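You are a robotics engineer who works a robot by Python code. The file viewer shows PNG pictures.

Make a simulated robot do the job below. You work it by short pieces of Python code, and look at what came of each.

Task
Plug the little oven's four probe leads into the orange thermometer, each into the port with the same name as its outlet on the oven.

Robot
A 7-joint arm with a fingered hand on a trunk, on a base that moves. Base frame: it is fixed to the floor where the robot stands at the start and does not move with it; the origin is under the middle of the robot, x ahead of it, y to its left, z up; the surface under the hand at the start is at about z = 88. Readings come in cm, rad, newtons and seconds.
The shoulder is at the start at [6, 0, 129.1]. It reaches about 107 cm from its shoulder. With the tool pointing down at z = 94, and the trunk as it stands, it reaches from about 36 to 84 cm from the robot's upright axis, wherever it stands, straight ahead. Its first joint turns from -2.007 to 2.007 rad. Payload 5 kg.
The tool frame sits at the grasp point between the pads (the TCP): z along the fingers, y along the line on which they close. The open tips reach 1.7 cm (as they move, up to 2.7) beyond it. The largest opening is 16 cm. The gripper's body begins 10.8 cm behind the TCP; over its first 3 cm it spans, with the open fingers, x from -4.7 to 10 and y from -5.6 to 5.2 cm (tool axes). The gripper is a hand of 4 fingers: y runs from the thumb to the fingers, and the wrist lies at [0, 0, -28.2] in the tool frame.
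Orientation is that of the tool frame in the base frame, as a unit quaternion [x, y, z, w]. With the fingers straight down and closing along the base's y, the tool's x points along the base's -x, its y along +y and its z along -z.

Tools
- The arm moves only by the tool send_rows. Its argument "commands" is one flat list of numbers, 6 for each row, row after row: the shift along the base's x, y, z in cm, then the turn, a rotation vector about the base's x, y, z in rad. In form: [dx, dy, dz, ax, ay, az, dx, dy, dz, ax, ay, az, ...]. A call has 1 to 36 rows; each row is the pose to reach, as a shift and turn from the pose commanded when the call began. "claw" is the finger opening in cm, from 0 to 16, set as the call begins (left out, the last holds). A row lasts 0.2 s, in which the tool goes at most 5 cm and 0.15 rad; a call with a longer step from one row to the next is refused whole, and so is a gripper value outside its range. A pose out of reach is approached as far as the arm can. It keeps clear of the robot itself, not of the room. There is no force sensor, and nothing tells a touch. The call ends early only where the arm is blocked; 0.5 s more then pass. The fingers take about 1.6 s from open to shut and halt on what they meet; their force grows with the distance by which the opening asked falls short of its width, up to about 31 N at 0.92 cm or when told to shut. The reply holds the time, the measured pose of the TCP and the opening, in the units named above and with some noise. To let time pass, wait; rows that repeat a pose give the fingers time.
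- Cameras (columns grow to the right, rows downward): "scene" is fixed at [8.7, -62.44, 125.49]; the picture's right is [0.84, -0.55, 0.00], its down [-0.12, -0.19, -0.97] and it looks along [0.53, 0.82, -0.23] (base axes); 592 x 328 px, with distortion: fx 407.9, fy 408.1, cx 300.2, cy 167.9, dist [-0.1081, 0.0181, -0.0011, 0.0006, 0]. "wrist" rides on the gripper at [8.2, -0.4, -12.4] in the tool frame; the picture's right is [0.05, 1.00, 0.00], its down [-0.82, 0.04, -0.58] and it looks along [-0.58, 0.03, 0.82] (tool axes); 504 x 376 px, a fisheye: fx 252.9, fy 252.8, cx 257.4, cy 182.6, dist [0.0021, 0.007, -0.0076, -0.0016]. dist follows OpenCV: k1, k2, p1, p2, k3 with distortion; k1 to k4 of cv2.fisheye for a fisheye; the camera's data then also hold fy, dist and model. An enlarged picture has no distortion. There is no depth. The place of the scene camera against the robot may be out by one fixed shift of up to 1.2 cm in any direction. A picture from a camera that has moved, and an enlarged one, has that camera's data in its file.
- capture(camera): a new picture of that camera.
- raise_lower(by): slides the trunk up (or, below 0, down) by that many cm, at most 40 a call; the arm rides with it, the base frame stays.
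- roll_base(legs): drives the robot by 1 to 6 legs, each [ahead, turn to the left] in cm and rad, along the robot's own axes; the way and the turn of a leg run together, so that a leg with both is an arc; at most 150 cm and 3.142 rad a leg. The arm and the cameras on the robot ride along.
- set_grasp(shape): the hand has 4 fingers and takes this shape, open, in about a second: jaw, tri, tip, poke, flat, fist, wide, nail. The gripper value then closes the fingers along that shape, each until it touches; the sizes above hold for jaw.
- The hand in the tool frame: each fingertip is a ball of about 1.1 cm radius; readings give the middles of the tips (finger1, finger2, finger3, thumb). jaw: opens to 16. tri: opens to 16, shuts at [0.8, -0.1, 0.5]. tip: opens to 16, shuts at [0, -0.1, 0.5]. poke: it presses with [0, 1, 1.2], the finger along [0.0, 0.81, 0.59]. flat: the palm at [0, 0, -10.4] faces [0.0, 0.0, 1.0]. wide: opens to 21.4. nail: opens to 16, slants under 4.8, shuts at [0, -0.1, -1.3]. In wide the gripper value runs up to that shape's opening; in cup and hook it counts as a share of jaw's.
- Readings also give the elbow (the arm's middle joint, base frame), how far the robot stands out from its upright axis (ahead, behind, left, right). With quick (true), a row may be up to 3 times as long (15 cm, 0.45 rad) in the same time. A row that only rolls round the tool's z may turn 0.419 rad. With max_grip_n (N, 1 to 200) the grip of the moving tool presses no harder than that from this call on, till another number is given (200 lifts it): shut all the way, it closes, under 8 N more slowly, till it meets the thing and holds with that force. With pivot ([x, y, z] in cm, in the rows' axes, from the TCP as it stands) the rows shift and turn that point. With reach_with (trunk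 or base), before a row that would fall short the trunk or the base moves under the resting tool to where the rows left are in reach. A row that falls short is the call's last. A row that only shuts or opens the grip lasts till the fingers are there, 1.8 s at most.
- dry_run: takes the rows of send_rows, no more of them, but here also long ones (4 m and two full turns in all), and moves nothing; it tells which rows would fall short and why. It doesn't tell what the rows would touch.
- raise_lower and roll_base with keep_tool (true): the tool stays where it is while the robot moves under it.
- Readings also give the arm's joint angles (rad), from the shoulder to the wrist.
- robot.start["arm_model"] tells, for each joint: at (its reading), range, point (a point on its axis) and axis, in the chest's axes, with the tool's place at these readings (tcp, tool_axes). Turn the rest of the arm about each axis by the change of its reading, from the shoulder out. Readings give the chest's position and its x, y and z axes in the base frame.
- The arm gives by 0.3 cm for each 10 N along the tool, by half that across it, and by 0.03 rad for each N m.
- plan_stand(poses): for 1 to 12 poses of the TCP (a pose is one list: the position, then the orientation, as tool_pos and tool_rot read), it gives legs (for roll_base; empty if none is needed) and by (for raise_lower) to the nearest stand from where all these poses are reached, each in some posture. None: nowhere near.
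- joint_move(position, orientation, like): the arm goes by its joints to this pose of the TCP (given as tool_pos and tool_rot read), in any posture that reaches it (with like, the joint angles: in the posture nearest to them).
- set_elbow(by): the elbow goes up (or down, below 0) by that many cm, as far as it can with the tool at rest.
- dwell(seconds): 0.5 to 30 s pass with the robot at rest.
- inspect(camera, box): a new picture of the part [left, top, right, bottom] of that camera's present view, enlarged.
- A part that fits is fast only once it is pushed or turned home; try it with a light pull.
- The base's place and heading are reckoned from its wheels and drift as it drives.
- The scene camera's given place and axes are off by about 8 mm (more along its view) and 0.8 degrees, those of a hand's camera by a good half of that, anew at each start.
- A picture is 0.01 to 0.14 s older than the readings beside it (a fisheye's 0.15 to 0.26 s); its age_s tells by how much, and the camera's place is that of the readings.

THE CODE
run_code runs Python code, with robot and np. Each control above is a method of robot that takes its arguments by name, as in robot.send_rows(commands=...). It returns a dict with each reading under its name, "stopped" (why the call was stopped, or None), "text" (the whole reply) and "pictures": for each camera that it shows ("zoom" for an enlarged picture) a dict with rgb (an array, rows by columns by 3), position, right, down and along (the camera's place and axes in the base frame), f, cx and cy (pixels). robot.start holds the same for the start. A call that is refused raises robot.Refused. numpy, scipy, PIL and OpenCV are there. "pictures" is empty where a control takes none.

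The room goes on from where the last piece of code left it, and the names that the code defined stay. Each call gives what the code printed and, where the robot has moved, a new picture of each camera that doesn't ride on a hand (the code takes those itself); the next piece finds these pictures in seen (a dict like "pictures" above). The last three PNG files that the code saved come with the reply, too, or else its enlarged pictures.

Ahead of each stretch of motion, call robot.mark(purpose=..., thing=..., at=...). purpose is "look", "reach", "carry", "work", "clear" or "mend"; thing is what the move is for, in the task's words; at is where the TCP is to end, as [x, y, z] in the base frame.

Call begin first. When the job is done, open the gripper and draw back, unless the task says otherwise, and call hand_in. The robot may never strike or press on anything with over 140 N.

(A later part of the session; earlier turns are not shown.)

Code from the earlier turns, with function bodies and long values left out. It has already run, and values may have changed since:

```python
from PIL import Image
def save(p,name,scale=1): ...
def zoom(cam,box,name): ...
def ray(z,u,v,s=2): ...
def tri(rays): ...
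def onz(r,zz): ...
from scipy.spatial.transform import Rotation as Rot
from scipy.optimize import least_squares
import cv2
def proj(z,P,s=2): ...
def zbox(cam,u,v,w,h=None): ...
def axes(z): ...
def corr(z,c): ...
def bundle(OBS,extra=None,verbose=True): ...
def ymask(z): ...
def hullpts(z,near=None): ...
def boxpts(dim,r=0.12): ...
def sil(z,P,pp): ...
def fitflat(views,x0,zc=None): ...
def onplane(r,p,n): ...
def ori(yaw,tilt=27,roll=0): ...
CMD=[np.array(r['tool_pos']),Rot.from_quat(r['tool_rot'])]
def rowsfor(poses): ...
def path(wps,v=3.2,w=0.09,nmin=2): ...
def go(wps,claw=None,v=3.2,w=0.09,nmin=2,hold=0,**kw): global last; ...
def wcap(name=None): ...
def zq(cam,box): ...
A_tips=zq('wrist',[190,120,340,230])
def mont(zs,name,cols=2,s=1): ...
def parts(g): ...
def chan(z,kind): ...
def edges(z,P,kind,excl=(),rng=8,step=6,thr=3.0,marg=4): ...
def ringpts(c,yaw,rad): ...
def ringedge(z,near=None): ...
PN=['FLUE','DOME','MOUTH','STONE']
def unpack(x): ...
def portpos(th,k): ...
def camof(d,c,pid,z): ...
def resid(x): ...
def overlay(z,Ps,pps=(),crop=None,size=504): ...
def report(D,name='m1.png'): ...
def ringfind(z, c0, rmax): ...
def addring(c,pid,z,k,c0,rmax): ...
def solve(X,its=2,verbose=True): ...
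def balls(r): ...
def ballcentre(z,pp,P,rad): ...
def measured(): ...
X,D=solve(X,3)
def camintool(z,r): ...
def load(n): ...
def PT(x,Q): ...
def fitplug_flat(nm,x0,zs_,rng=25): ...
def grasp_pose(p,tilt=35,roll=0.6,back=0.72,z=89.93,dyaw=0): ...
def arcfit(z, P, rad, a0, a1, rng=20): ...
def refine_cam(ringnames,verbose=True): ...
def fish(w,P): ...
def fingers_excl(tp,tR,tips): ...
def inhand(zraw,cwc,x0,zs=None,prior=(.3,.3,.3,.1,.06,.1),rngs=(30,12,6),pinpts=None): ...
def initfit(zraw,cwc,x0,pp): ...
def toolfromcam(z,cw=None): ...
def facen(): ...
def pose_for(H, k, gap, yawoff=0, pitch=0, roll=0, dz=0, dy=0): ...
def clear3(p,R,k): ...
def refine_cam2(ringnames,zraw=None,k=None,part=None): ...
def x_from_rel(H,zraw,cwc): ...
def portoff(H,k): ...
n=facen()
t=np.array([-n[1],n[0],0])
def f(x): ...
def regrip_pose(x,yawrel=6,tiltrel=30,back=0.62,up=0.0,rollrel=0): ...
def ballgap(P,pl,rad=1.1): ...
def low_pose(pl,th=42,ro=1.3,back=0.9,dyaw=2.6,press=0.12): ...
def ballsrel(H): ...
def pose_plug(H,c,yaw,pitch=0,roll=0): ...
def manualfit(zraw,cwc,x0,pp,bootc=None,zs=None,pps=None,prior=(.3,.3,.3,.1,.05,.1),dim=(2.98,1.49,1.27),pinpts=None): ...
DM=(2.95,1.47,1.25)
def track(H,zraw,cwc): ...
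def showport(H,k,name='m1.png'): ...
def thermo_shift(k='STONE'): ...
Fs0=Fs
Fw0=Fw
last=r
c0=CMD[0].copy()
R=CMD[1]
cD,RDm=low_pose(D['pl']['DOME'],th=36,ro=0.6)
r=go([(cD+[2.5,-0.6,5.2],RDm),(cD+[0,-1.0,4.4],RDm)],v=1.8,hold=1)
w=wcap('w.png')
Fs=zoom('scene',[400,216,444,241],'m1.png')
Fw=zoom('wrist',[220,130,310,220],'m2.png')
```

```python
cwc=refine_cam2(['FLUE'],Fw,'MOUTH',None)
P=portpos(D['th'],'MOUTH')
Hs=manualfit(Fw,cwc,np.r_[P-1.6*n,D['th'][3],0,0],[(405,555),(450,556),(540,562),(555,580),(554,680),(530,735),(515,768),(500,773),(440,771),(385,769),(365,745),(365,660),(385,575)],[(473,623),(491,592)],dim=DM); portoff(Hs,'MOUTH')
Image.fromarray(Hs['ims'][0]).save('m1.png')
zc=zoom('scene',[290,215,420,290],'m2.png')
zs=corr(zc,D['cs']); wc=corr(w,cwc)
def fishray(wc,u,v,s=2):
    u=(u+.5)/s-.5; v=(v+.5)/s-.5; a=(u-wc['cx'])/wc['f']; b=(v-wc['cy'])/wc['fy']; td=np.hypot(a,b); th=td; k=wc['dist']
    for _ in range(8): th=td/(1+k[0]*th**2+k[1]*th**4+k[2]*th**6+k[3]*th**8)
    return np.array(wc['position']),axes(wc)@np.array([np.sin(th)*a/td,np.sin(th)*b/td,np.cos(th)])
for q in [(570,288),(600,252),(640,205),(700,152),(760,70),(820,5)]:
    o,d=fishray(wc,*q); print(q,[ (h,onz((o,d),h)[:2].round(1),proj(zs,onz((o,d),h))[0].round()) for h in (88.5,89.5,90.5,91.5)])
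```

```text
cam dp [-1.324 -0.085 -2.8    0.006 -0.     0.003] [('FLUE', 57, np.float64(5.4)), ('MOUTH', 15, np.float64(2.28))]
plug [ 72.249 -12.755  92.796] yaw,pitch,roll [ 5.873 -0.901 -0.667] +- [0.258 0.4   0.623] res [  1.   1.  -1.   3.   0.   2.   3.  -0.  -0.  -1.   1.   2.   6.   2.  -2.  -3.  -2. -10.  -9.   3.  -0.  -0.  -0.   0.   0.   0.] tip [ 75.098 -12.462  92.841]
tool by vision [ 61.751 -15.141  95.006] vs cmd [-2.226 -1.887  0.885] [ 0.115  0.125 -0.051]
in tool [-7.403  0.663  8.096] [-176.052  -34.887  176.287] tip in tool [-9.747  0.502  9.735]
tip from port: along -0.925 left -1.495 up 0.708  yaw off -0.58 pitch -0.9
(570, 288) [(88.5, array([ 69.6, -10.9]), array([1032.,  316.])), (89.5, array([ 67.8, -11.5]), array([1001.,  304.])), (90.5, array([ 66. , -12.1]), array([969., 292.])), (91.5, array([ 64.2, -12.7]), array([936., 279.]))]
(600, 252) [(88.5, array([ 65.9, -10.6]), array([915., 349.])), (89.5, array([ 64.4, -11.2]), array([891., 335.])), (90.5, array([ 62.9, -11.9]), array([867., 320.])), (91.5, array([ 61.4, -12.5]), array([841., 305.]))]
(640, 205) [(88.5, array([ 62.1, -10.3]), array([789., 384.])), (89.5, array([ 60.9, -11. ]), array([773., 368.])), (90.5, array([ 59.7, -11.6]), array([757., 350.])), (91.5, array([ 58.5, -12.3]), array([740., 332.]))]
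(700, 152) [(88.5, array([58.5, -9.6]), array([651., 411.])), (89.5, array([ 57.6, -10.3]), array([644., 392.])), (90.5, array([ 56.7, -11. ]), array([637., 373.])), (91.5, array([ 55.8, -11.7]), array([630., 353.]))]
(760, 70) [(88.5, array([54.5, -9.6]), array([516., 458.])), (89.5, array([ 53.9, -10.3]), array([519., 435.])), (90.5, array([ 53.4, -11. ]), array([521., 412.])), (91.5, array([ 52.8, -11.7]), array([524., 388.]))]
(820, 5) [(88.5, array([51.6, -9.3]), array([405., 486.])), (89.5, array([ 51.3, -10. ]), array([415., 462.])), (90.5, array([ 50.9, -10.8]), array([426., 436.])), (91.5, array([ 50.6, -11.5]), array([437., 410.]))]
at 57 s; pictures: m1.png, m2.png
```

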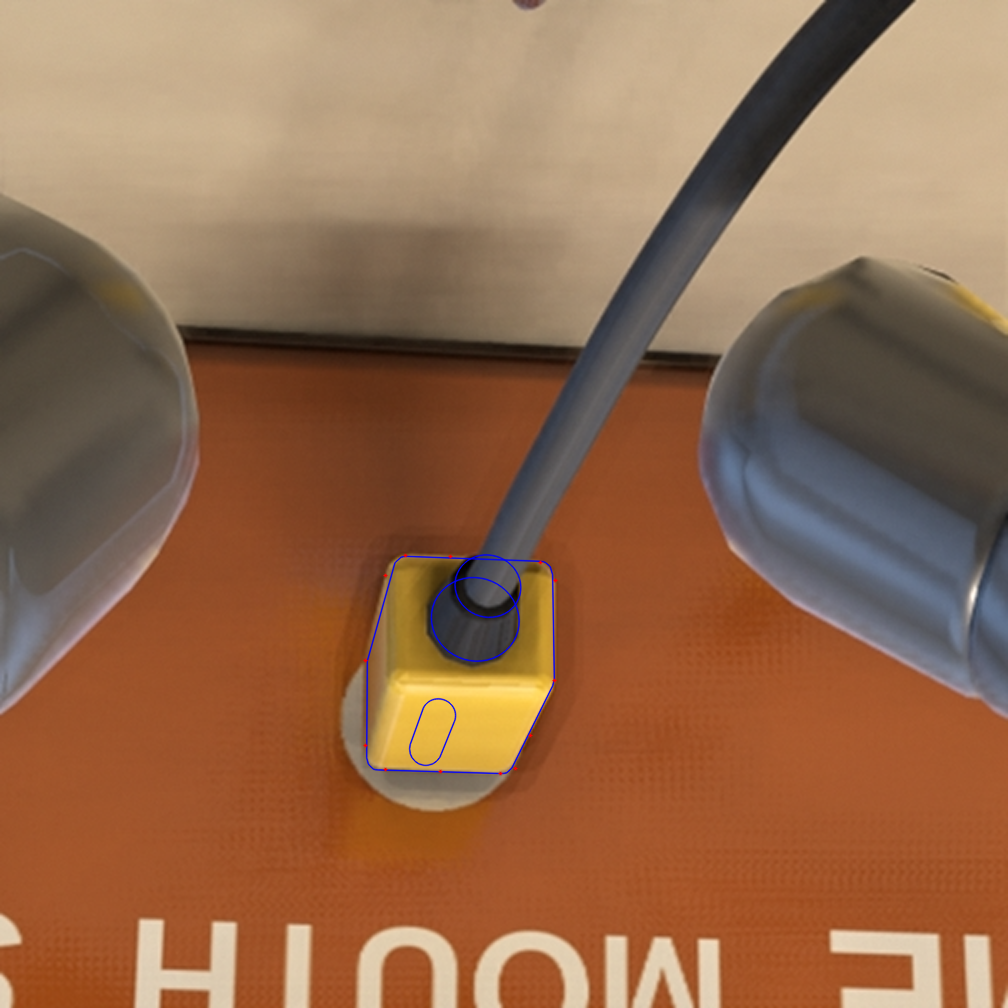

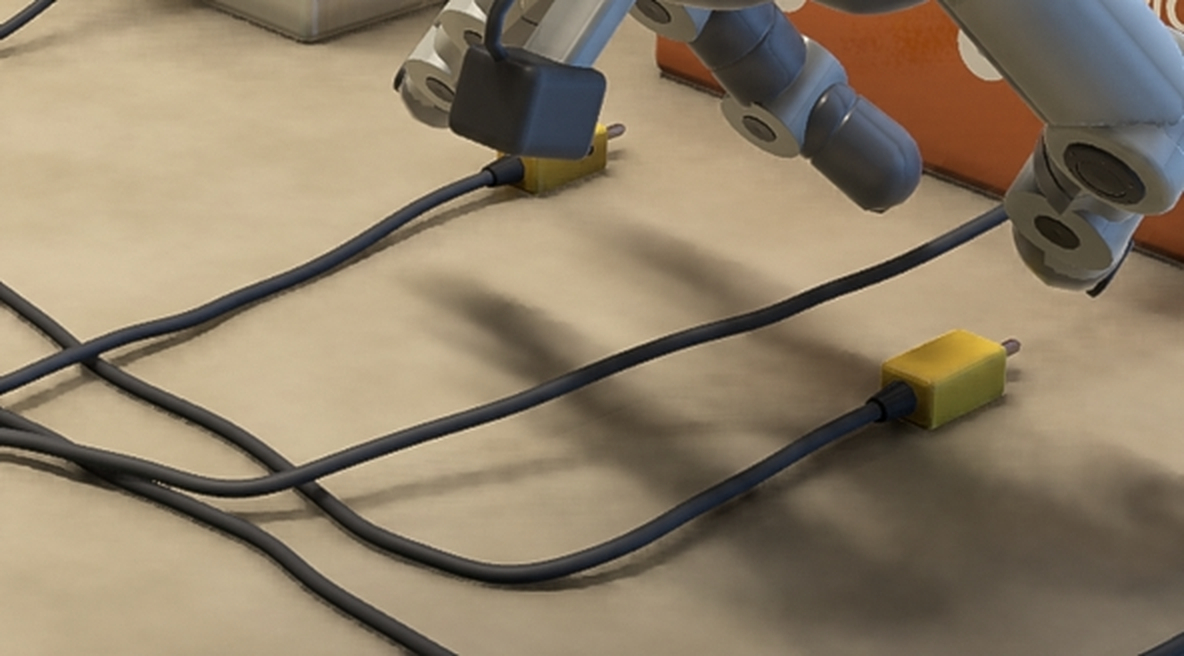

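```python
def dashc(z,q,rad):
    g=cv2.resize(z['rgb'],None,fx=2,fy=2,interpolation=cv2.INTER_CUBIC)[...,1].astype(float); u,v=int(q[0]),int(q[1]); rad=int(rad)
    if u-rad<0 or v-rad<0 or u+rad>=g.shape[1] or v+rad>=g.shape[0]: return None
    sub=g[v-rad:v+rad+1,u-rad:u+rad+1]; bg=np.median(sub); lo=np.percentile(sub,2)
    if bg<70 or lo>0.55*bg: return None
    m=(sub<(bg+lo)/2).astype(np.uint8); nn,lab,stt,cen=cv2.connectedComponentsWithStats(m)
    ok=[i for i in range(1,nn) if stt[i,4]>20 and stt[i,0]>0 and stt[i,1]>0 and stt[i,0]+stt[i,2]<2*rad+1 and stt[i,1]+stt[i,3]<2*rad+1]
    if not ok: return None
    i=min(ok,key=lambda i:np.linalg.norm(cen[i]-rad)); return cen[i]+[u-rad,v-rad]
zc=camof(D,'w',1,A_tips); offs=[]
for k,qs in dict(DOME=[(327,720),(408,730),(487,738)],FLUE=[(707,763),(779,772),(849,780)]).items():
    o_=[onplane(ray(zc,*dashc(A_tips,q,30)),portpos(D['th'],k),n)-portpos(D['th'],k) for q in qs]; offs.append([[v@t,v[2]] for v in o_])
offs=np.array(offs); print(offs); DOFF=offs.mean(0); DOFF[:,1]=DOFF[:,1].mean()
def dashpos(k): return np.array([portpos(D['th'],k)+a*t+[0,0,b] for a,b in DOFF])
def refine3(zraw=None,k=None,excl_parts=(),quiet=False):
    wc=corr(wcap(),D['cw']); pts=[]; rings=[]
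    for kk in PN:
        P=dashpos(kk); uv=np.array([fish(wc,q) for q in P]); c=uv.mean(0); s=int(max(50,np.ptp(uv[:,0])*1.9))
        if c[0]-s/2<0 or c[0]+s/2>504 or c[1]-s/2<0 or c[1]+s/2>376: continue
        z=zq('wrist',zbox('w',c[0],c[1],s)); q=proj(corr(z,D['cw']),P); sp=np.linalg.norm(q[1]-q[0])
        for Pi,qi in zip(P,q):
            d=dashc(z,qi,sp*0.62)
            if d is not None and np.linalg.norm(d-qi)<sp*0.42: pts.append((z,Pi,d,sp))
    def f(x):
        r=[x/np.array([.15]*3+[.002]*3)]
        for z,Pi,d,sp in pts: r.append((proj(corr(z,D['cw']+x),Pi)[0]-d)/(sp*0.008))
        for z,kk,pp in rings: r.append(sil(corr(z,D['cw']+x),ringpts(portpos(D['th'],kk),D['th'][3],D['th'][5]),pp)/np.sqrt(len(pp)/8))
        return np.concatenate(r)
    x=least_squares(f,np.zeros(6),loss='cauchy',f_scale=2).x
    x=least_squares(f,least_squares(f,np.zeros(6),loss='soft_l1').x,loss='cauchy',f_scale=2).x
    zs_=[]
    for kk in PN:
        uv=fish(wc,portpos(D['th'],kk))
        if zraw is not None and kk==k: zs_.append((zraw,kk))
        elif 25<uv[0]<479 and 25<uv[1]<351: zs_.append((zq('wrist',zbox('w',uv[0],uv[1],50)),kk))
    for rg in (10,5):
        rings=[]
        for z,kk in zs_:
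            zc=corr(z,D['cw']+x); pp=edges(zc,ringpts(portpos(D['th'],kk),D['th'][3],D['th'][5]),'w',rng=rg,step=5,thr=4)
            if len(pp):
                # keep only points with orange just outside and pale just inside
                c0=proj(zc,portpos(D['th'],kk))[0]; dv=(pp-c0)/np.linalg.norm(pp-c0,axis=1)[:,None]; im=z['rgb'].astype(float)
                at=lambda q:im[np.clip((q[:,1]/2).astype(int),0,im.shape[0]-1),np.clip((q[:,0]/2).astype(int),0,im.shape[1]-1)]
                a,b=at(pp+7*dv),at(pp-7*dv); pp=pp[(a[:,0]>1.5*a[:,1])&(b[:,2]>0.65*b[:,0])]
            if len(pp)>=12: rings.append((z,kk,pp))
        s=least_squares(f,x,loss='cauchy',f_scale=2); x=s.x
    if not quiet: print('cam dp',x,'dashes',len(pts),np.round([np.linalg.norm(proj(corr(z,D['cw']+x),Pi)[0]-d)/sp*1.2 for z,Pi,d,sp in pts],2),[(kk,len(pp),float(np.abs(sil(corr(z,D['cw']+x),ringpts(portpos(D['th'],kk),D['th'][3],D['th'][5]),pp)).mean().round(2))) for z,kk,pp in rings])
    return D['cw']+x
cwc=refine3(Fw,'MOUTH'); P=portpos(D['th'],'MOUTH')
Hs=manualfit(Fw,cwc,np.r_[P-1.6*n,D['th'][3],0,0],[(405,555),(450,556),(540,562),(555,580),(554,680),(530,735),(515,768),(500,773),(440,771),(385,769),(365,745),(365,660),(385,575)],[(473,623),(491,592)],dim=DM); portoff(Hs,'MOUTH')
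wc=corr(w,cwc)
scab=np.array([(1000,212),(900,265),(760,317),(650,348),(550,392),(400,442),(290,480),(220,488)],float)
for q in [(570,288),(600,252),(640,205),(700,152),(760,70),(820,5)]:
    o,d=fishray(wc,*q); hs=np.arange(88.1,92.5,0.05); Ps=np.array([onz((o,d),h) for h in hs]); uv=proj(zs,Ps)
    e=np.abs(uv[:,1]-np.interp(uv[:,0],scab[::-1,0],scab[::-1,1])); print(q,Ps[e.argmin()],e.min().round(1))
Image.fromarray(Hs['ims'][0]).save('m1.png')
```

```text
[[[-1.359  5.422]
  [ 0.025  5.422]
  [ 1.405  5.421]]

 [[-1.365  5.42 ]
  [ 0.016  5.42 ]
  [ 1.397  5.418]]]
cam dp [ 0.028 -0.149 -0.054  0.    -0.    -0.   ] dashes 9 [0.   0.   0.   0.01 0.01 0.01 0.   0.   0.  ] [('FLUE', 77, 0.37), ('DOME', 39, 0.67), ('MOUTH', 55, 0.58)]
plug [ 73.82  -11.085  92.208] yaw,pitch,roll [ 6.373  0.253 -0.339] +- [0.237 0.406 0.544] res [ 0.  1. -1.  0. -1. -0.  2. -0. -0. -0. -1.  1.  3.  1. -1. -4. -1. -2. -0.  0. -0.  0. -0.  0.  0.  0.] tip [ 76.667 -10.767  92.195]
tool by vision [ 64.046 -13.313  94.129] vs cmd [ 0.069 -0.059  0.009] [ 0.028 -0.224 -0.001]
in tool [-6.931  0.621  7.467] [-176.513  -36.399  177.011] tip in tool [-9.233  0.481  9.167]
tip from port: along 0.824 left 0.013 up 0.062  yaw off -0.08 pitch 0.25
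(570, 288) [ 65.183 -11.292  91.35 ] 0.5
(600, 252) [ 63.262 -10.842  90.9  ] 0.2
(640, 205) [ 60.948 -10.382  90.5  ] 0.2
(700, 152) [58.665 -9.466 90.   ] 0.3
(760, 70) [55.68  -9.206 89.55 ] 0.4
(820, 5) [53.365 -8.744 89.25 ] 0.4
at 57 s; pictures: m1.png
```

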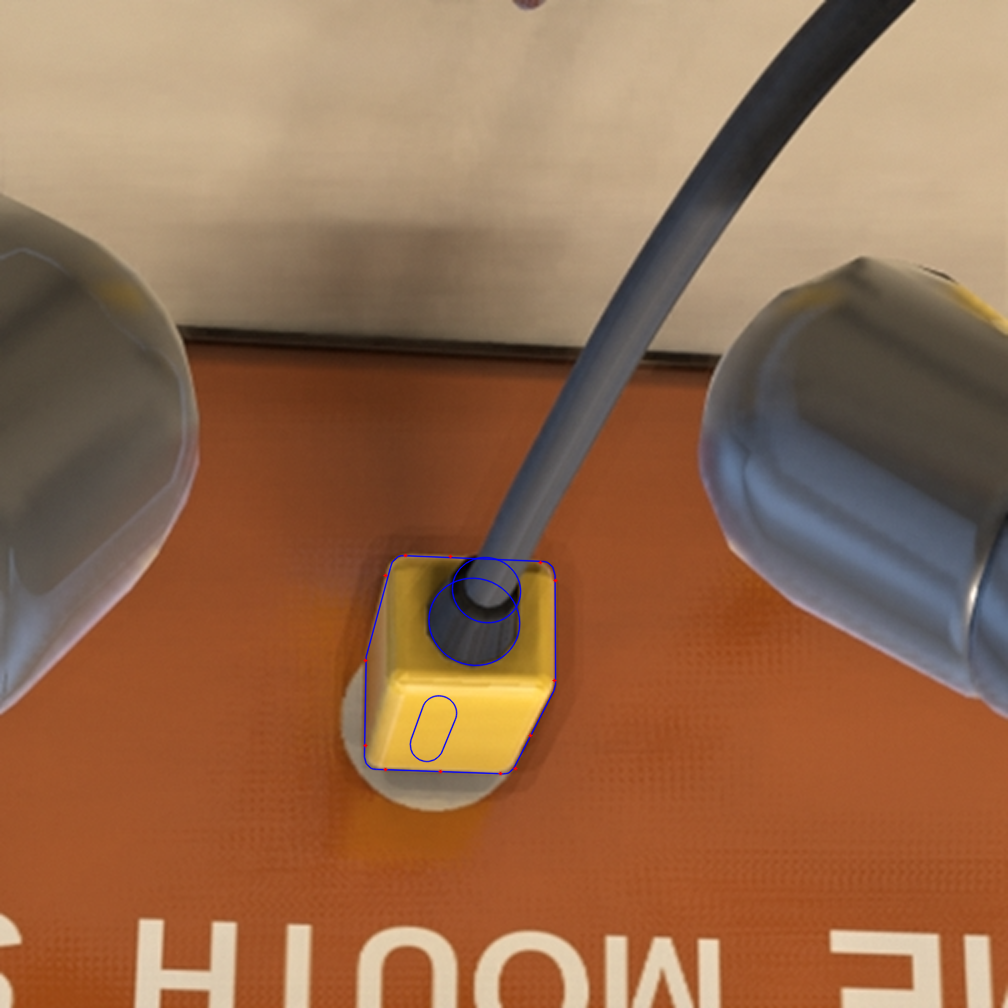

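```python
Fs=zq('scene',[418,224,442,238]); zs=corr(Fs,D['cs']); P=portpos(D['th'],'MOUTH')
ims=[]
for g in (0,0.3):
    x=np.r_[P-n*(1.475+g),D['th'][3],0,0]
    ims.append(overlay(zs,[PT(x,boxpts(DM)),ringpts(P,D['th'][3],D['th'][5])]))
mont(ims,'m1.png',1)
save(zq('wrist',[245,175,275,205]),'m2.png',2)
```

```text
at 57 s; pictures: m1.png, m2.png
```

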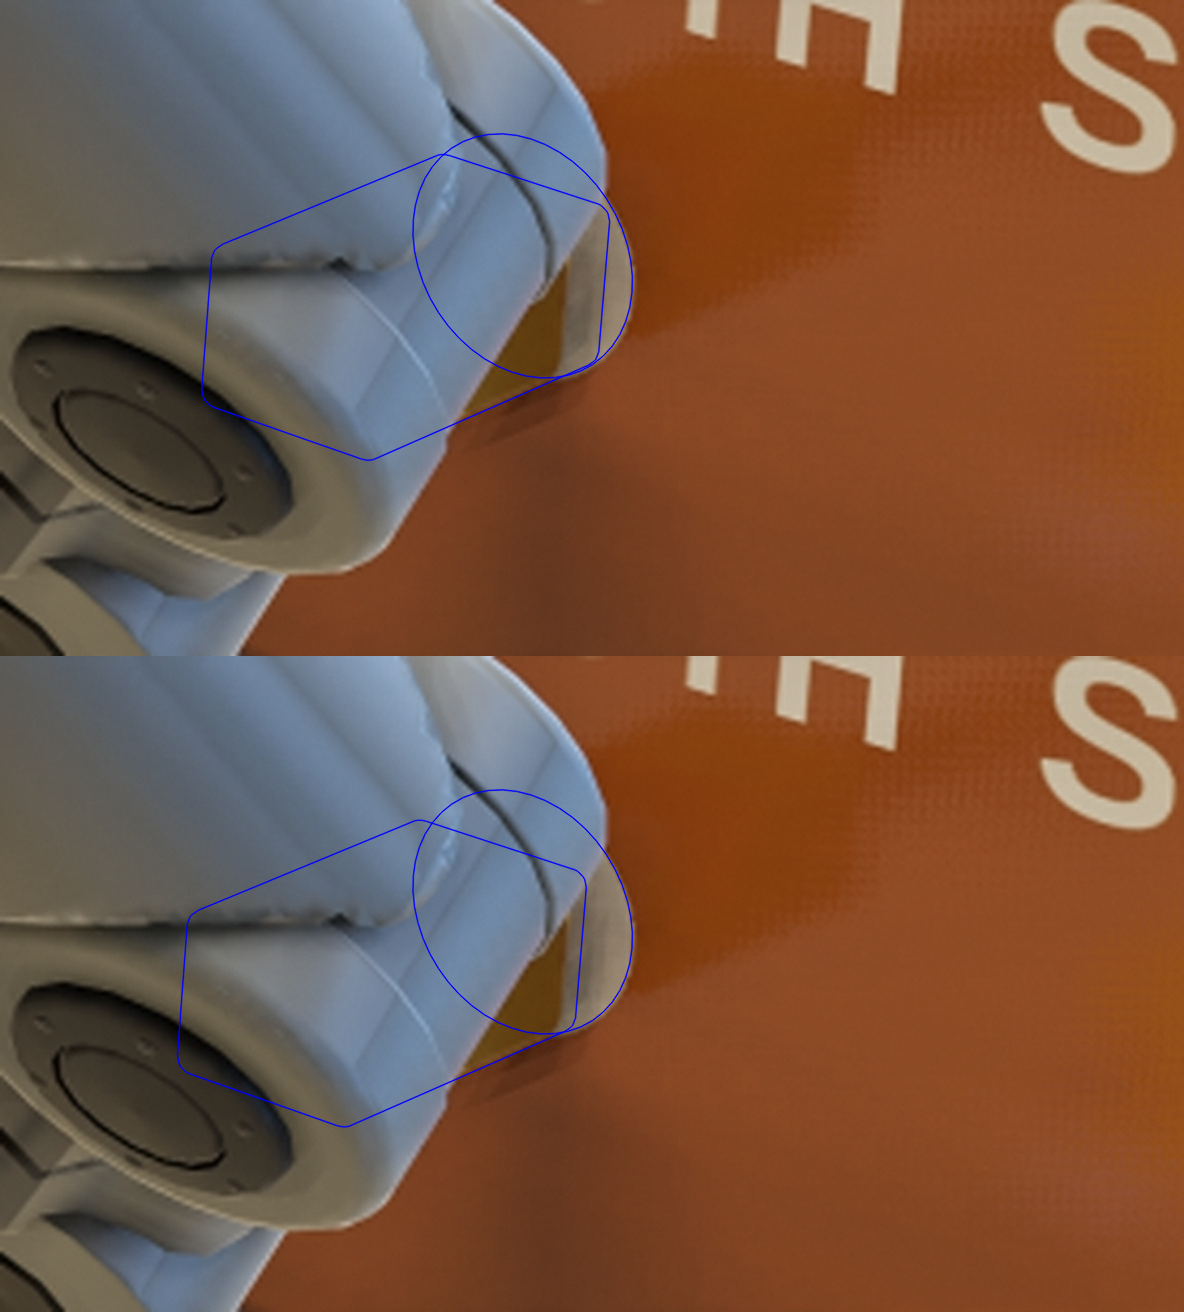

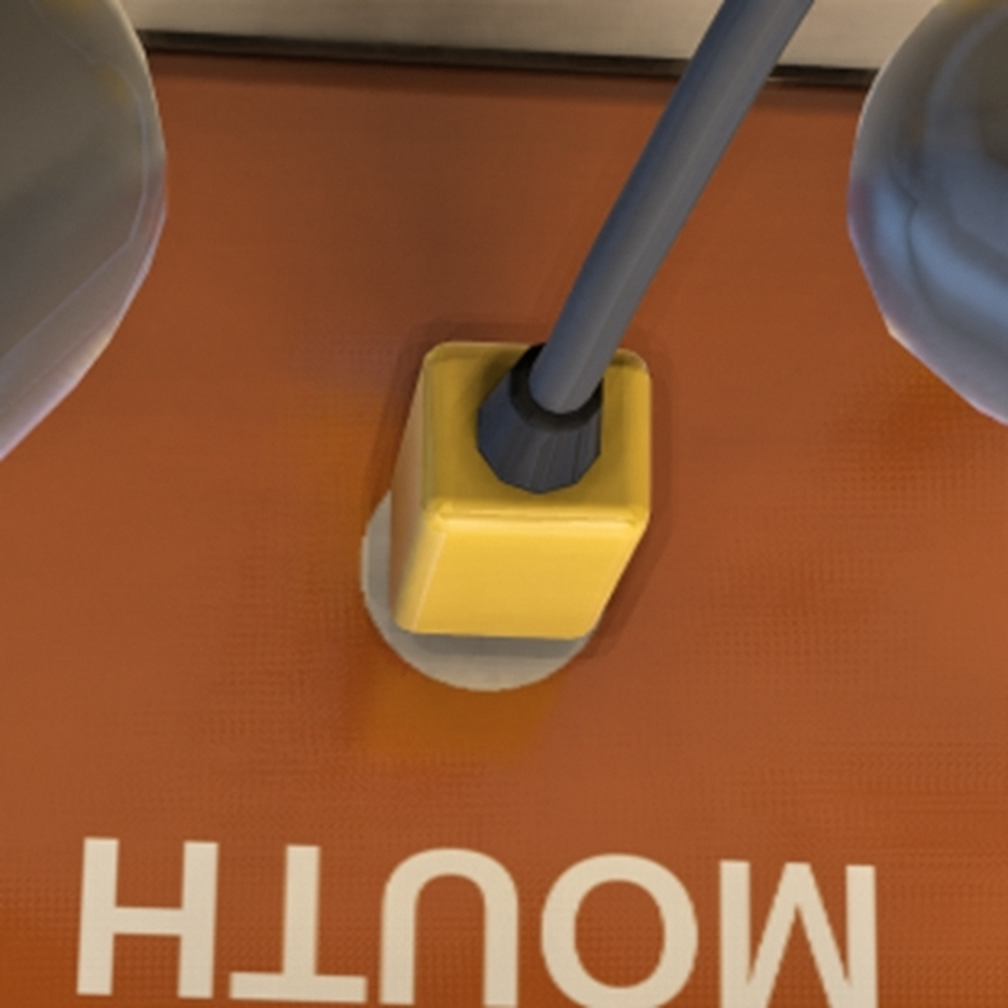

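```python
w=robot.capture(camera='wrist')['pictures']['wrist']; s=robot.capture(camera='scene')['pictures']['scene']
Image.fromarray(w['rgb']).resize((1008,752),Image.LANCZOS).save('a.png')
Image.fromarray(s['rgb']).resize((1184,656),Image.LANCZOS).save('b.png')
z=robot.inspect(camera='scene',box=[330,190,500,310])['pictures']['zoom']; Image.fromarray(z['rgb']).save('c.png')
```

```text
at 57 s; pictures: a.png, b.png, c.png
```

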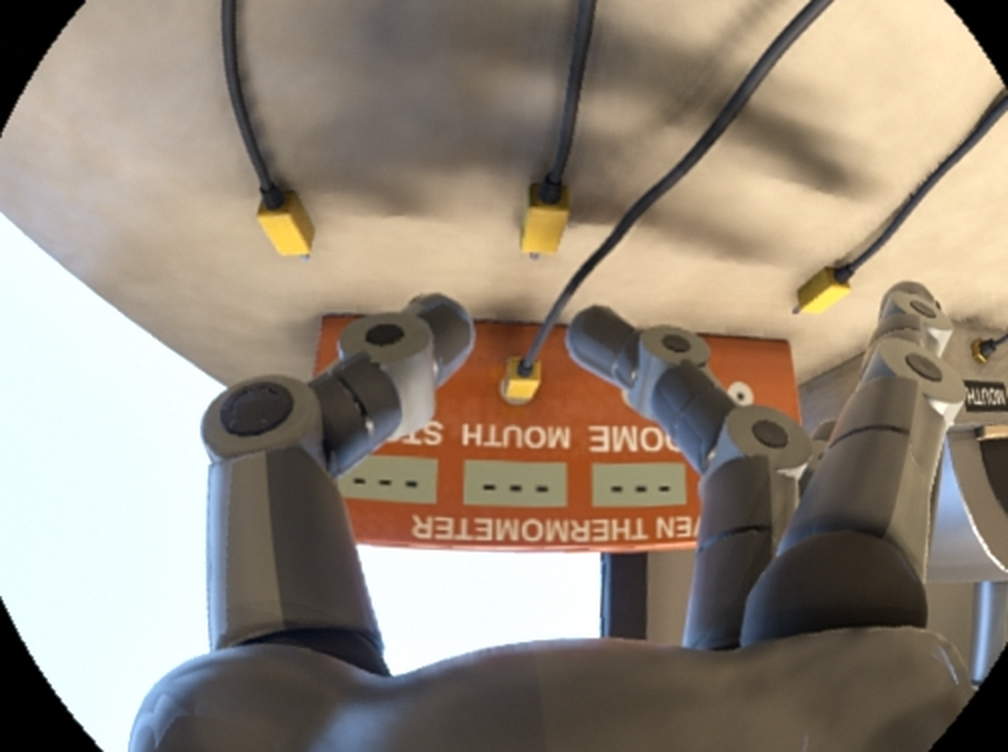

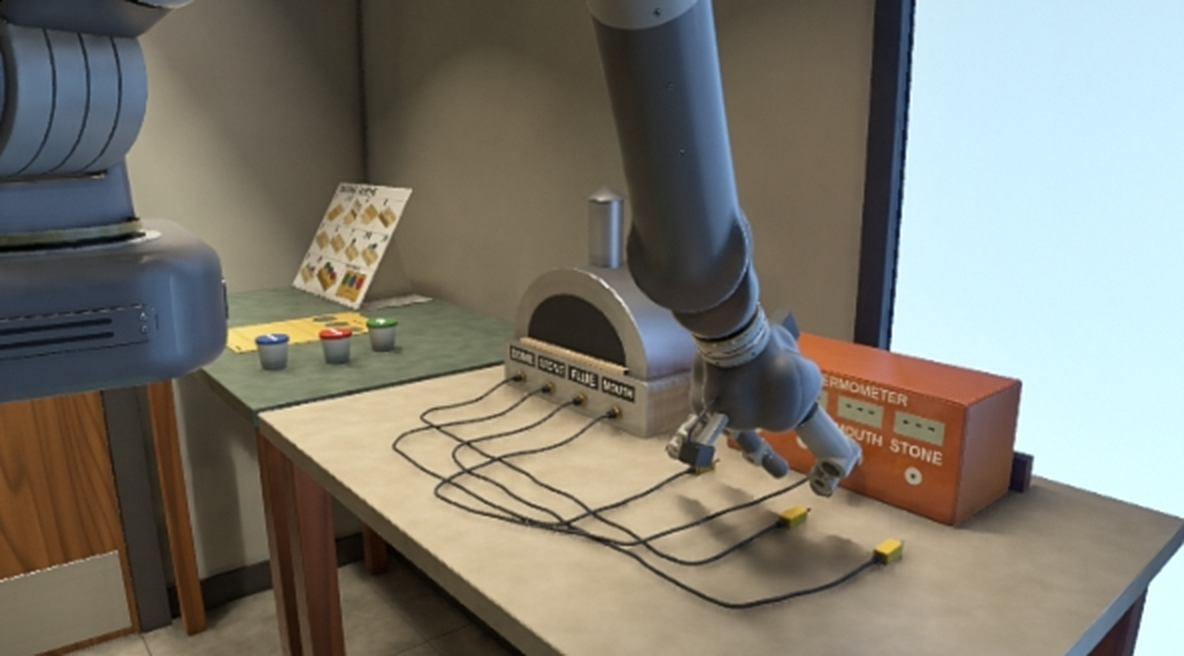

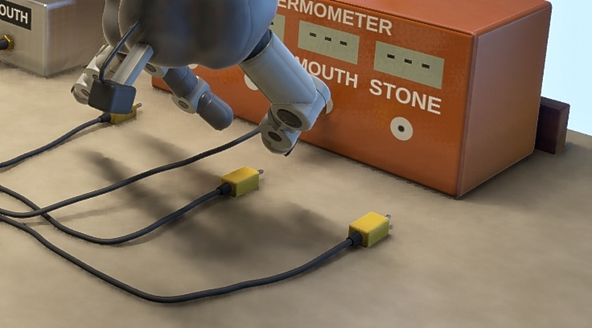

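```python
wc=corr(w,D['cw'])
def fonz(wc,u,v,z):
    d=fishray(wc,u,v); 
    if isinstance(d,tuple): d=d[-1]
    p=np.array(wc['position']); return p+d*(z-p[2])/d[2]
try:
    for u,v in [(845,270),(880,245),(910,205),(950,160),(1000,105)]: print(fonz(wc,u/2,v/2,88.25))
    print('DOME lead'); 
    for u,v in [(555,175),(568,130),(578,70),(586,5)]: print(fonz(wc,u/2,v/2,88.3))
except Exception as e: print(e)
for i in range(4): print(i,cD+RDm.apply(last['fingertips'][i]))
```

```text
[ 62.028 -17.014  88.25 ]
[ 61.375 -16.512  88.25 ]
[ 60.453 -16.154  88.25 ]
[ 59.473 -15.706  88.25 ]
[ 58.358 -15.206  88.25 ]
DOME lead
[ 60.255 -21.506  88.3  ]
[ 59.364 -21.176  88.3  ]
[ 58.273 -20.897  88.3  ]
[ 57.192 -20.679  88.3  ]
0 [58.738 -0.454 89.327]
1 [63.968 -9.688 89.247]
2 [63.678  0.015 92.699]
3 [ 64.681 -14.853  89.476]
at 57 s; pictures: none, as the robot has not moved
```

```python
for u,v in [(845,270),(880,245),(910,205),(950,160),(1000,105)]: print(onz(fishray(wc,u,v),88.25))
print('DOME lead'); 
for u,v in [(555,175),(568,130),(578,70),(586,5)]: print(onz(fishray(wc,u,v),88.3))
print('FLUE lead')
for u,v in [(268,190),(245,130),(230,70),(228,5)]: print(onz(fishray(wc,u,v),88.3))
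# re-fit DOME and FLUE plugs from here
out=[]
for nm in ['DOME','FLUE','STONE']:
    p=D['pl'][nm]; uv=fish(wc,np.array([p[0],p[1],88.6])); print(nm,uv)
    z=zq('wrist',zbox('w',uv[0],uv[1],70)); out.append(z)
cwc=refine3()
ims=[]
for nm,z in zip(['DOME','FLUE','STONE'],out):
    x,im=fitplug_flat(nm,D['pl'][nm],[(corr(z,cwc),[])]); ims+=im; D['pl'][nm+'_new']=x
mont(ims,'a.png',cols=3)
```

```text
[64.9    3.359 88.25 ]
[62.26   3.266 88.25 ]
[59.221  1.998 88.25 ]
[56.191  1.189 88.25 ]
[52.863  0.55  88.25 ]
DOME lead
[ 63.067 -12.405  88.3  ]
[ 60.819 -12.615  88.3  ]
[ 58.423 -13.04   88.3  ]
[ 56.298 -13.482  88.3  ]
FLUE lead
[ 65.509 -22.831  88.3  ]
[ 62.164 -22.986  88.3  ]
[ 59.517 -22.913  88.3  ]
[ 57.175 -22.506  88.3  ]
DOME [271.685 108.235]
FLUE [143.56  109.924]
STONE [405.06  143.052]
cam dp [ 0.024 -0.152 -0.051  0.    -0.    -0.   ] dashes 9 [0.   0.   0.   0.01 0.01 0.   0.   0.   0.  ] [('FLUE', 77, 0.35), ('DOME', 39, 0.66), ('MOUTH', 77, 0.53)]
DOME [ 65.155 -12.223   0.116] yaw deg 6.622916581586544 0.7297726134284124 [178]
FLUE [ 67.121 -22.237   0.114] yaw deg 6.511181724019707 2.2948209831368755 [141]
STONE [66.549  2.392  0.277] yaw deg 15.874287224157008 1.924804492942081 [18]
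at 57 s; pictures: a.png
```

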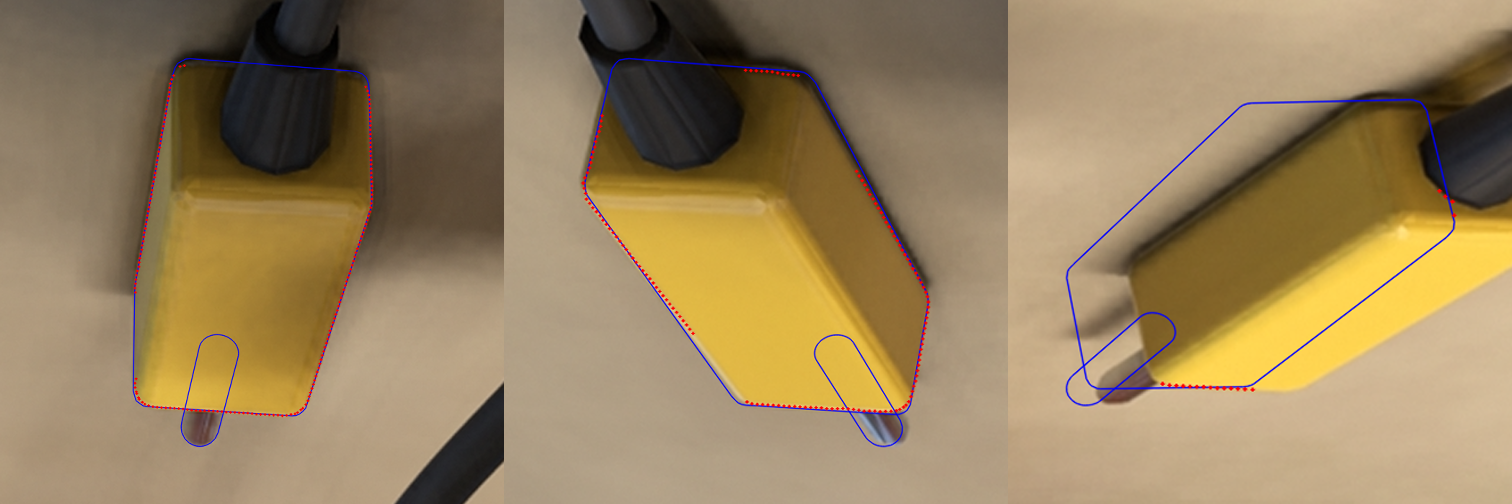

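```python
D['pl']['DOME']=np.array([65.18,-12.23,0.1155])
cD,RDm=low_pose(D['pl']['DOME'],36,0.6); print(cD)
robot.mark(purpose='reach',thing='DOME plug',at=[float(v) for v in cD])
go([(cD+[0.1,-2.6,2.8],RDm),(cD+[0.1,-2.3,1.75],RDm),(cD+[0,-0.4,1.62],RDm),(cD+[0,0,0.75],RDm)],v=1.3,hold=2)
w=wcap('a.png')
z=zq('wrist',[205,95,335,225]); save(z,'b.png',2)
z2=zq('scene',[370,215,450,280]); save(z2,'c.png',2)
```

```text
[ 63.938 -12.243  89.72 ]
9 rows t 59.0 stopped None pos [64.12, -12.15, 90.41] err [ 0.182  0.093 -0.06 ] roterr deg [-0.037 -0.267 -0.123] open 2.92 tips [[2.97, 12.48, -1.51], [-0.03, 2.53, 0.64], [-3.02, 12.19, -1.33], [-0.1, -2.68, 0.34]]
at 60 s; pictures: scene, a.png, b.png, c.png
```

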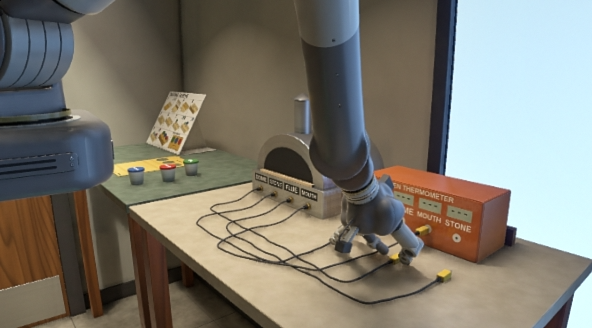

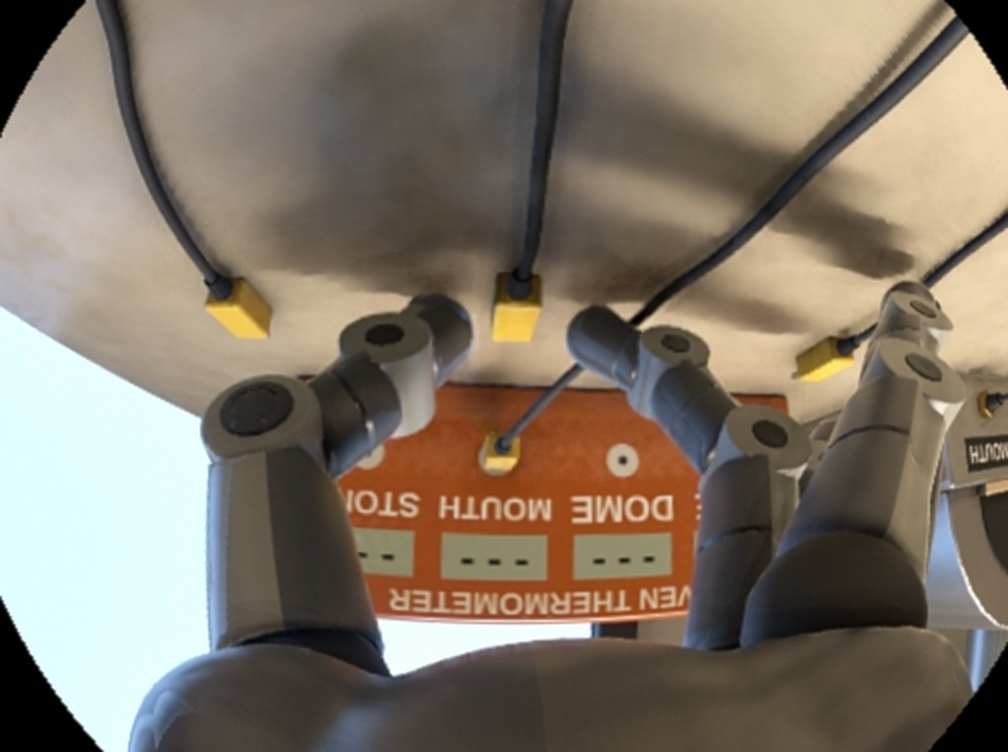

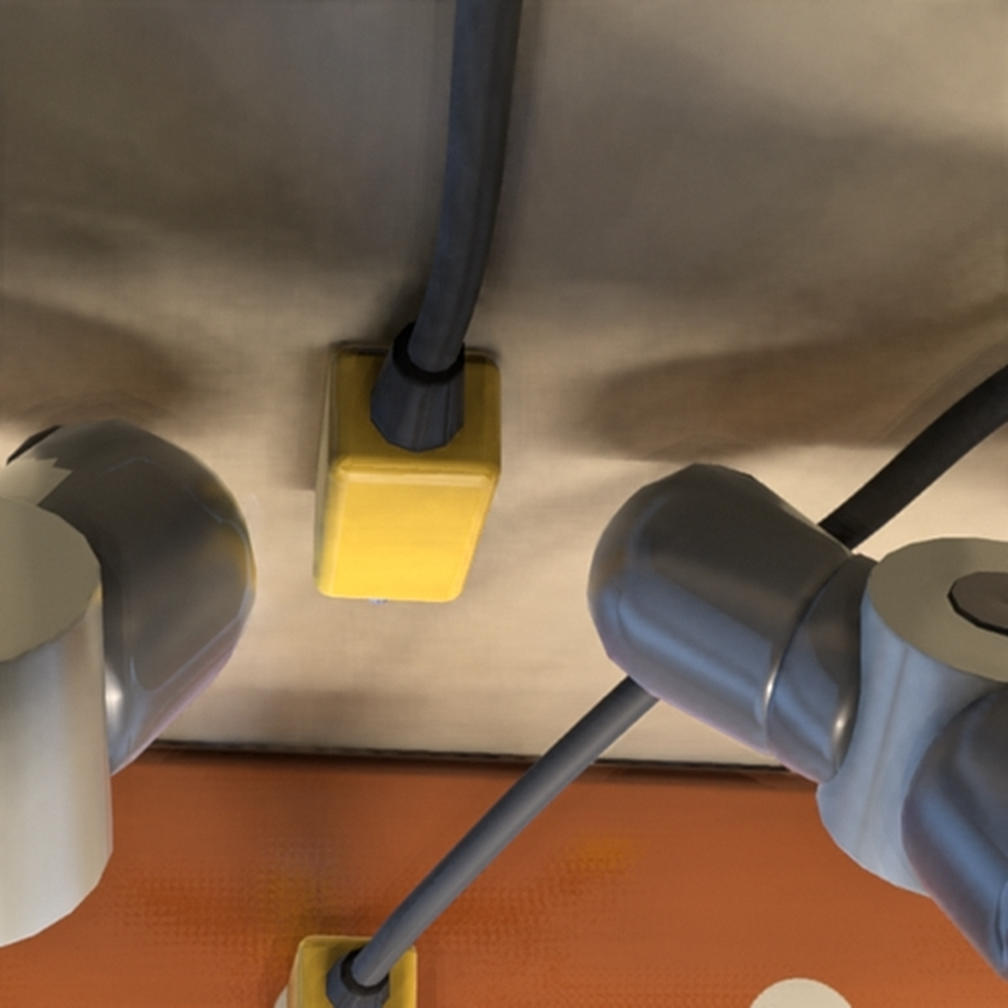

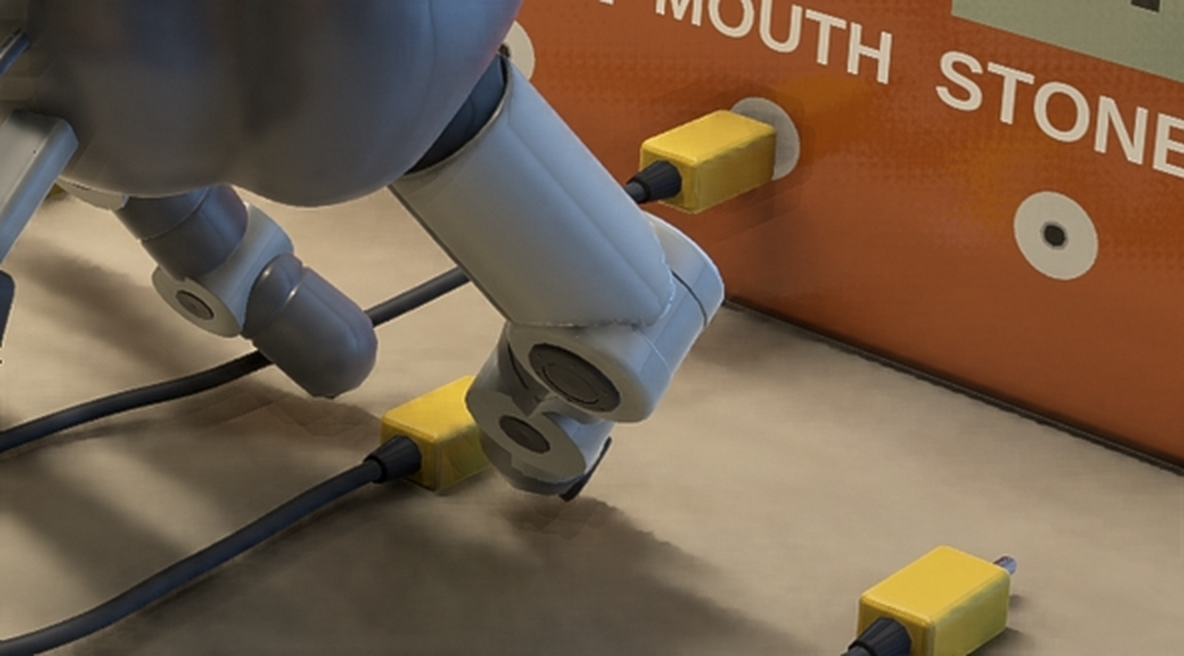

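```python
cwc=refine3()
zr=zq('wrist',[225,120,295,190]); zw=corr(zr,cwc); tp,tR=toolfromcam(zw)
x,im=fitplug_flat('DOME',D['pl']['DOME'],[(zw,[])]); Image.fromarray(im[0]).save('a.png')
print('tool by vision',tp,tp-CMD[0],np.degrees((tR*CMD[1].inv()).as_rotvec()))
Rz=Rot.from_euler('z',x[2])
for i in (3,1): print(i,Rz.inv().apply(tp+tR.apply(last['fingertips'][i])-[x[0],x[1],88.605]))
print('shut line',[Rz.inv().apply(tp+tR.apply(q)-[x[0],x[1],88.605]) for q in ([-0.08,-1.95,0.4],[-0.02,1.8,0.62])])
```

```text
cam dp [-0.044 -0.191 -0.163  0.001 -0.001 -0.   ] dashes 8 [0.   0.   0.   0.01 0.01 0.   0.06 0.  ] [('DOME', 161, 0.58), ('MOUTH', 81, 0.57), ('STONE', 75, 0.45)]
DOME [ 65.148 -12.192   0.112] yaw deg 6.434240950495632 1.0626482655315357 [140]
tool by vision [ 64.029 -12.237  90.284] [ 0.091  0.006 -0.186] [ 0.04  -0.178 -0.177]
3 [-0.715 -2.581  1.435]
1 [-0.831  2.632  1.207]
shut line [array([-0.729, -1.85 ,  1.383]), array([-0.818,  1.902,  1.21 ])]
at 65 s; pictures: a.png
```

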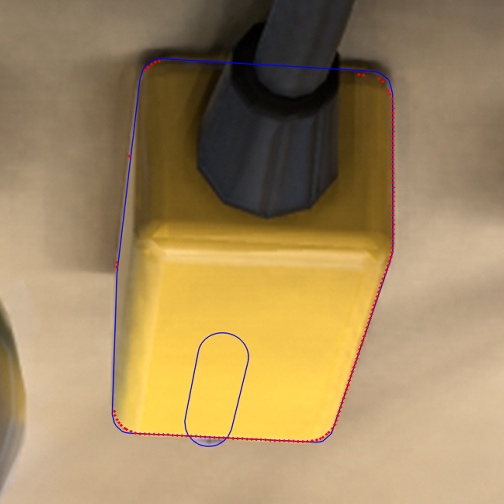

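```python
go([(cD+[-0.15,-0.02,0.03],RDm)],v=0.8)
go([(CMD[0],RDm)],claw=1.0,max_grip_n=5,nmin=1,hold=3)
z=zq('wrist',[215,110,305,200]); save(z,'b.png',2)
z2=zq('scene',[370,225,430,275]); save(z2,'c.png',2)
```

```text
2 rows t 70.1 stopped None pos [63.98, -12.19, 89.95] err [0.192 0.073 0.2  ] roterr deg [-0.046 -0.158 -0.119] open 2.93 tips [[2.97, 12.48, -1.51], [-0.03, 2.53, 0.64], [-3.02, 12.19, -1.33], [-0.1, -2.68, 0.34]]
4 rows t 72.3 stopped None pos [63.83, -12.12, 90.04] err [0.042 0.143 0.29 ] roterr deg [ 0.533 -0.112 -0.052] open 1.4 tips [[3.06, 11.25, -0.53], [0.04, 1.41, 0.53], [-3.02, 10.22, 0.12], [0.02, -2.02, 0.34]]
at 73 s; pictures: scene, b.png, c.png
```

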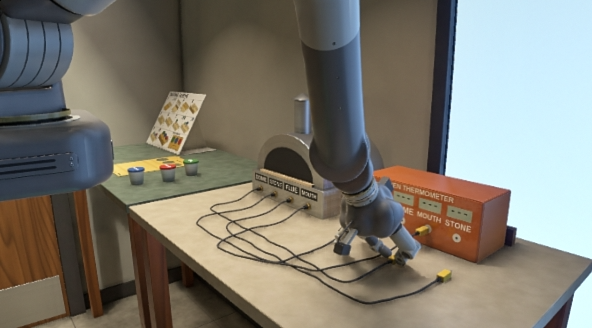

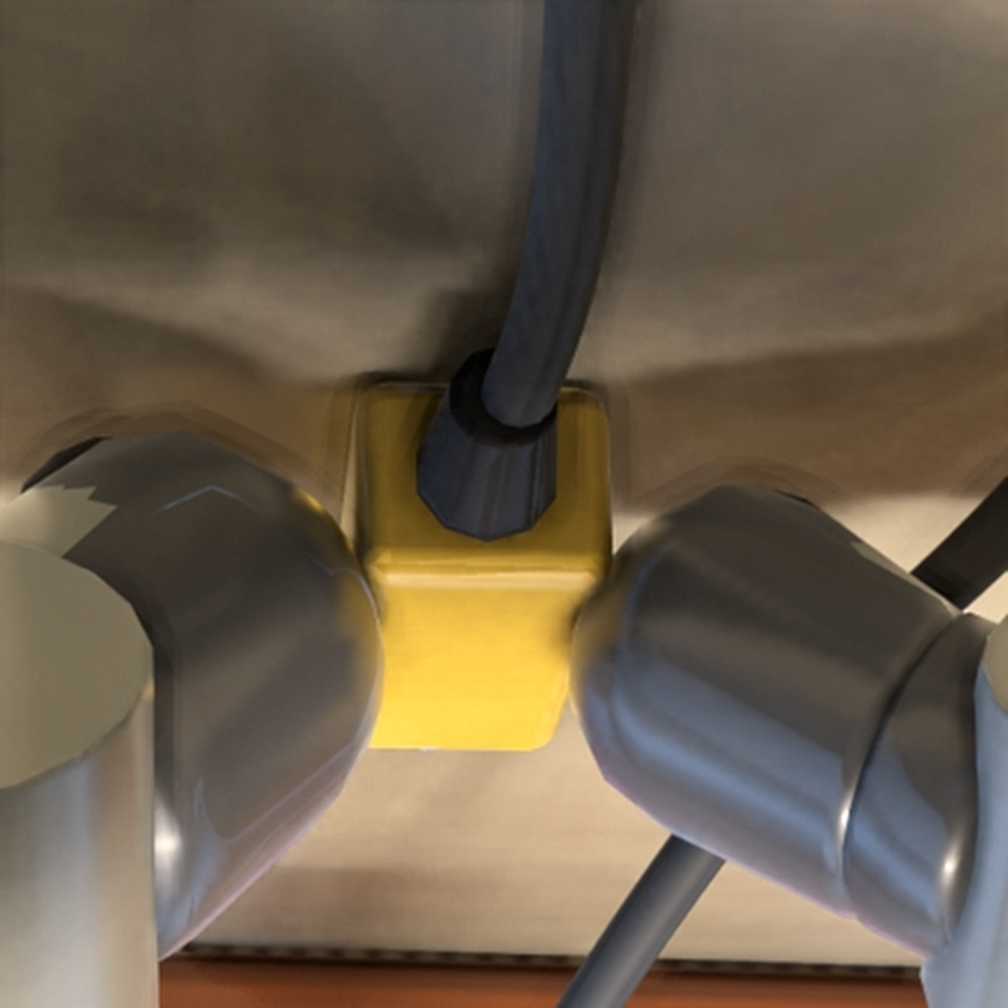

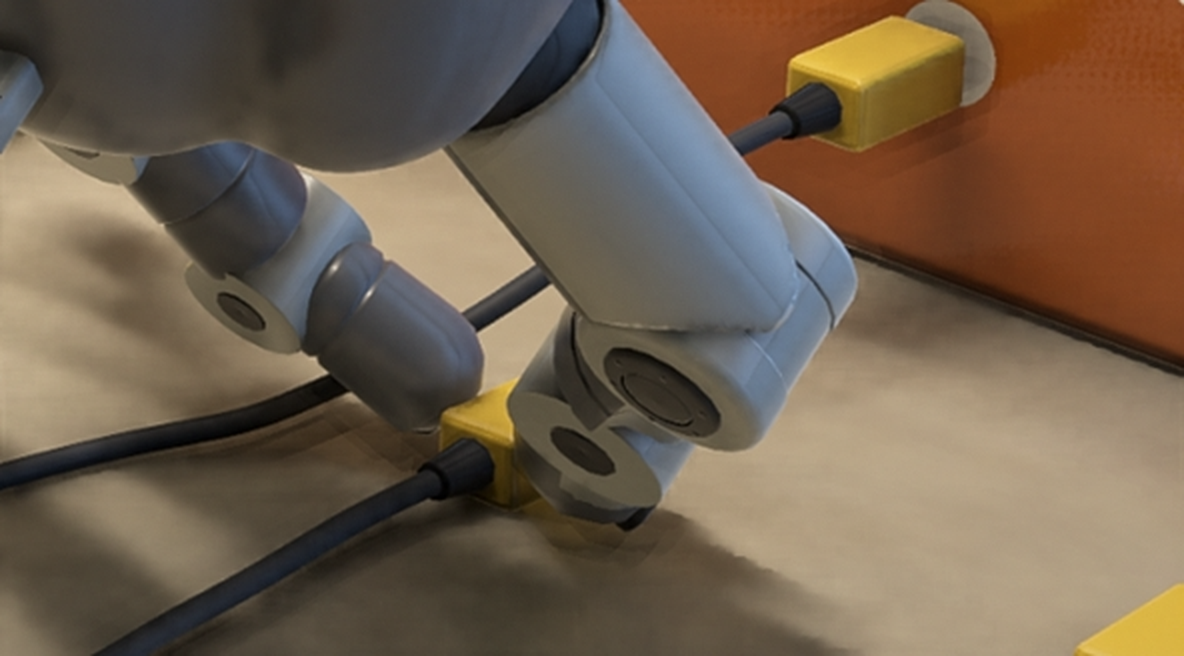

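```python
robot.mark(purpose='carry',thing='DOME plug',at=[65.8,-22.3,91.9])
go([(CMD[0]+[0,0,1.2],RDm),(CMD[0]+[0,-0.5,2.4],RDm)],v=0.8,hold=2)
zr=zq('wrist',[215,120,305,210]); save(zr,'b.png',2)
zs=zq('scene',[375,220,435,270]); save(zs,'c.png',2)
w=wcap('a.png')
```

```text
7 rows t 74.5 stopped None pos [63.68, -12.62, 91.98] err [-0.108  0.143 -0.17 ] roterr deg [ 0.063 -0.15  -0.084] open 1.3 tips [[3.04, 10.91, -0.31], [0.0, 1.51, 0.5], [-3.0, 10.91, -0.43], [0.02, -2.02, 0.34]]
at 75 s; pictures: scene, b.png, c.png, a.png
```

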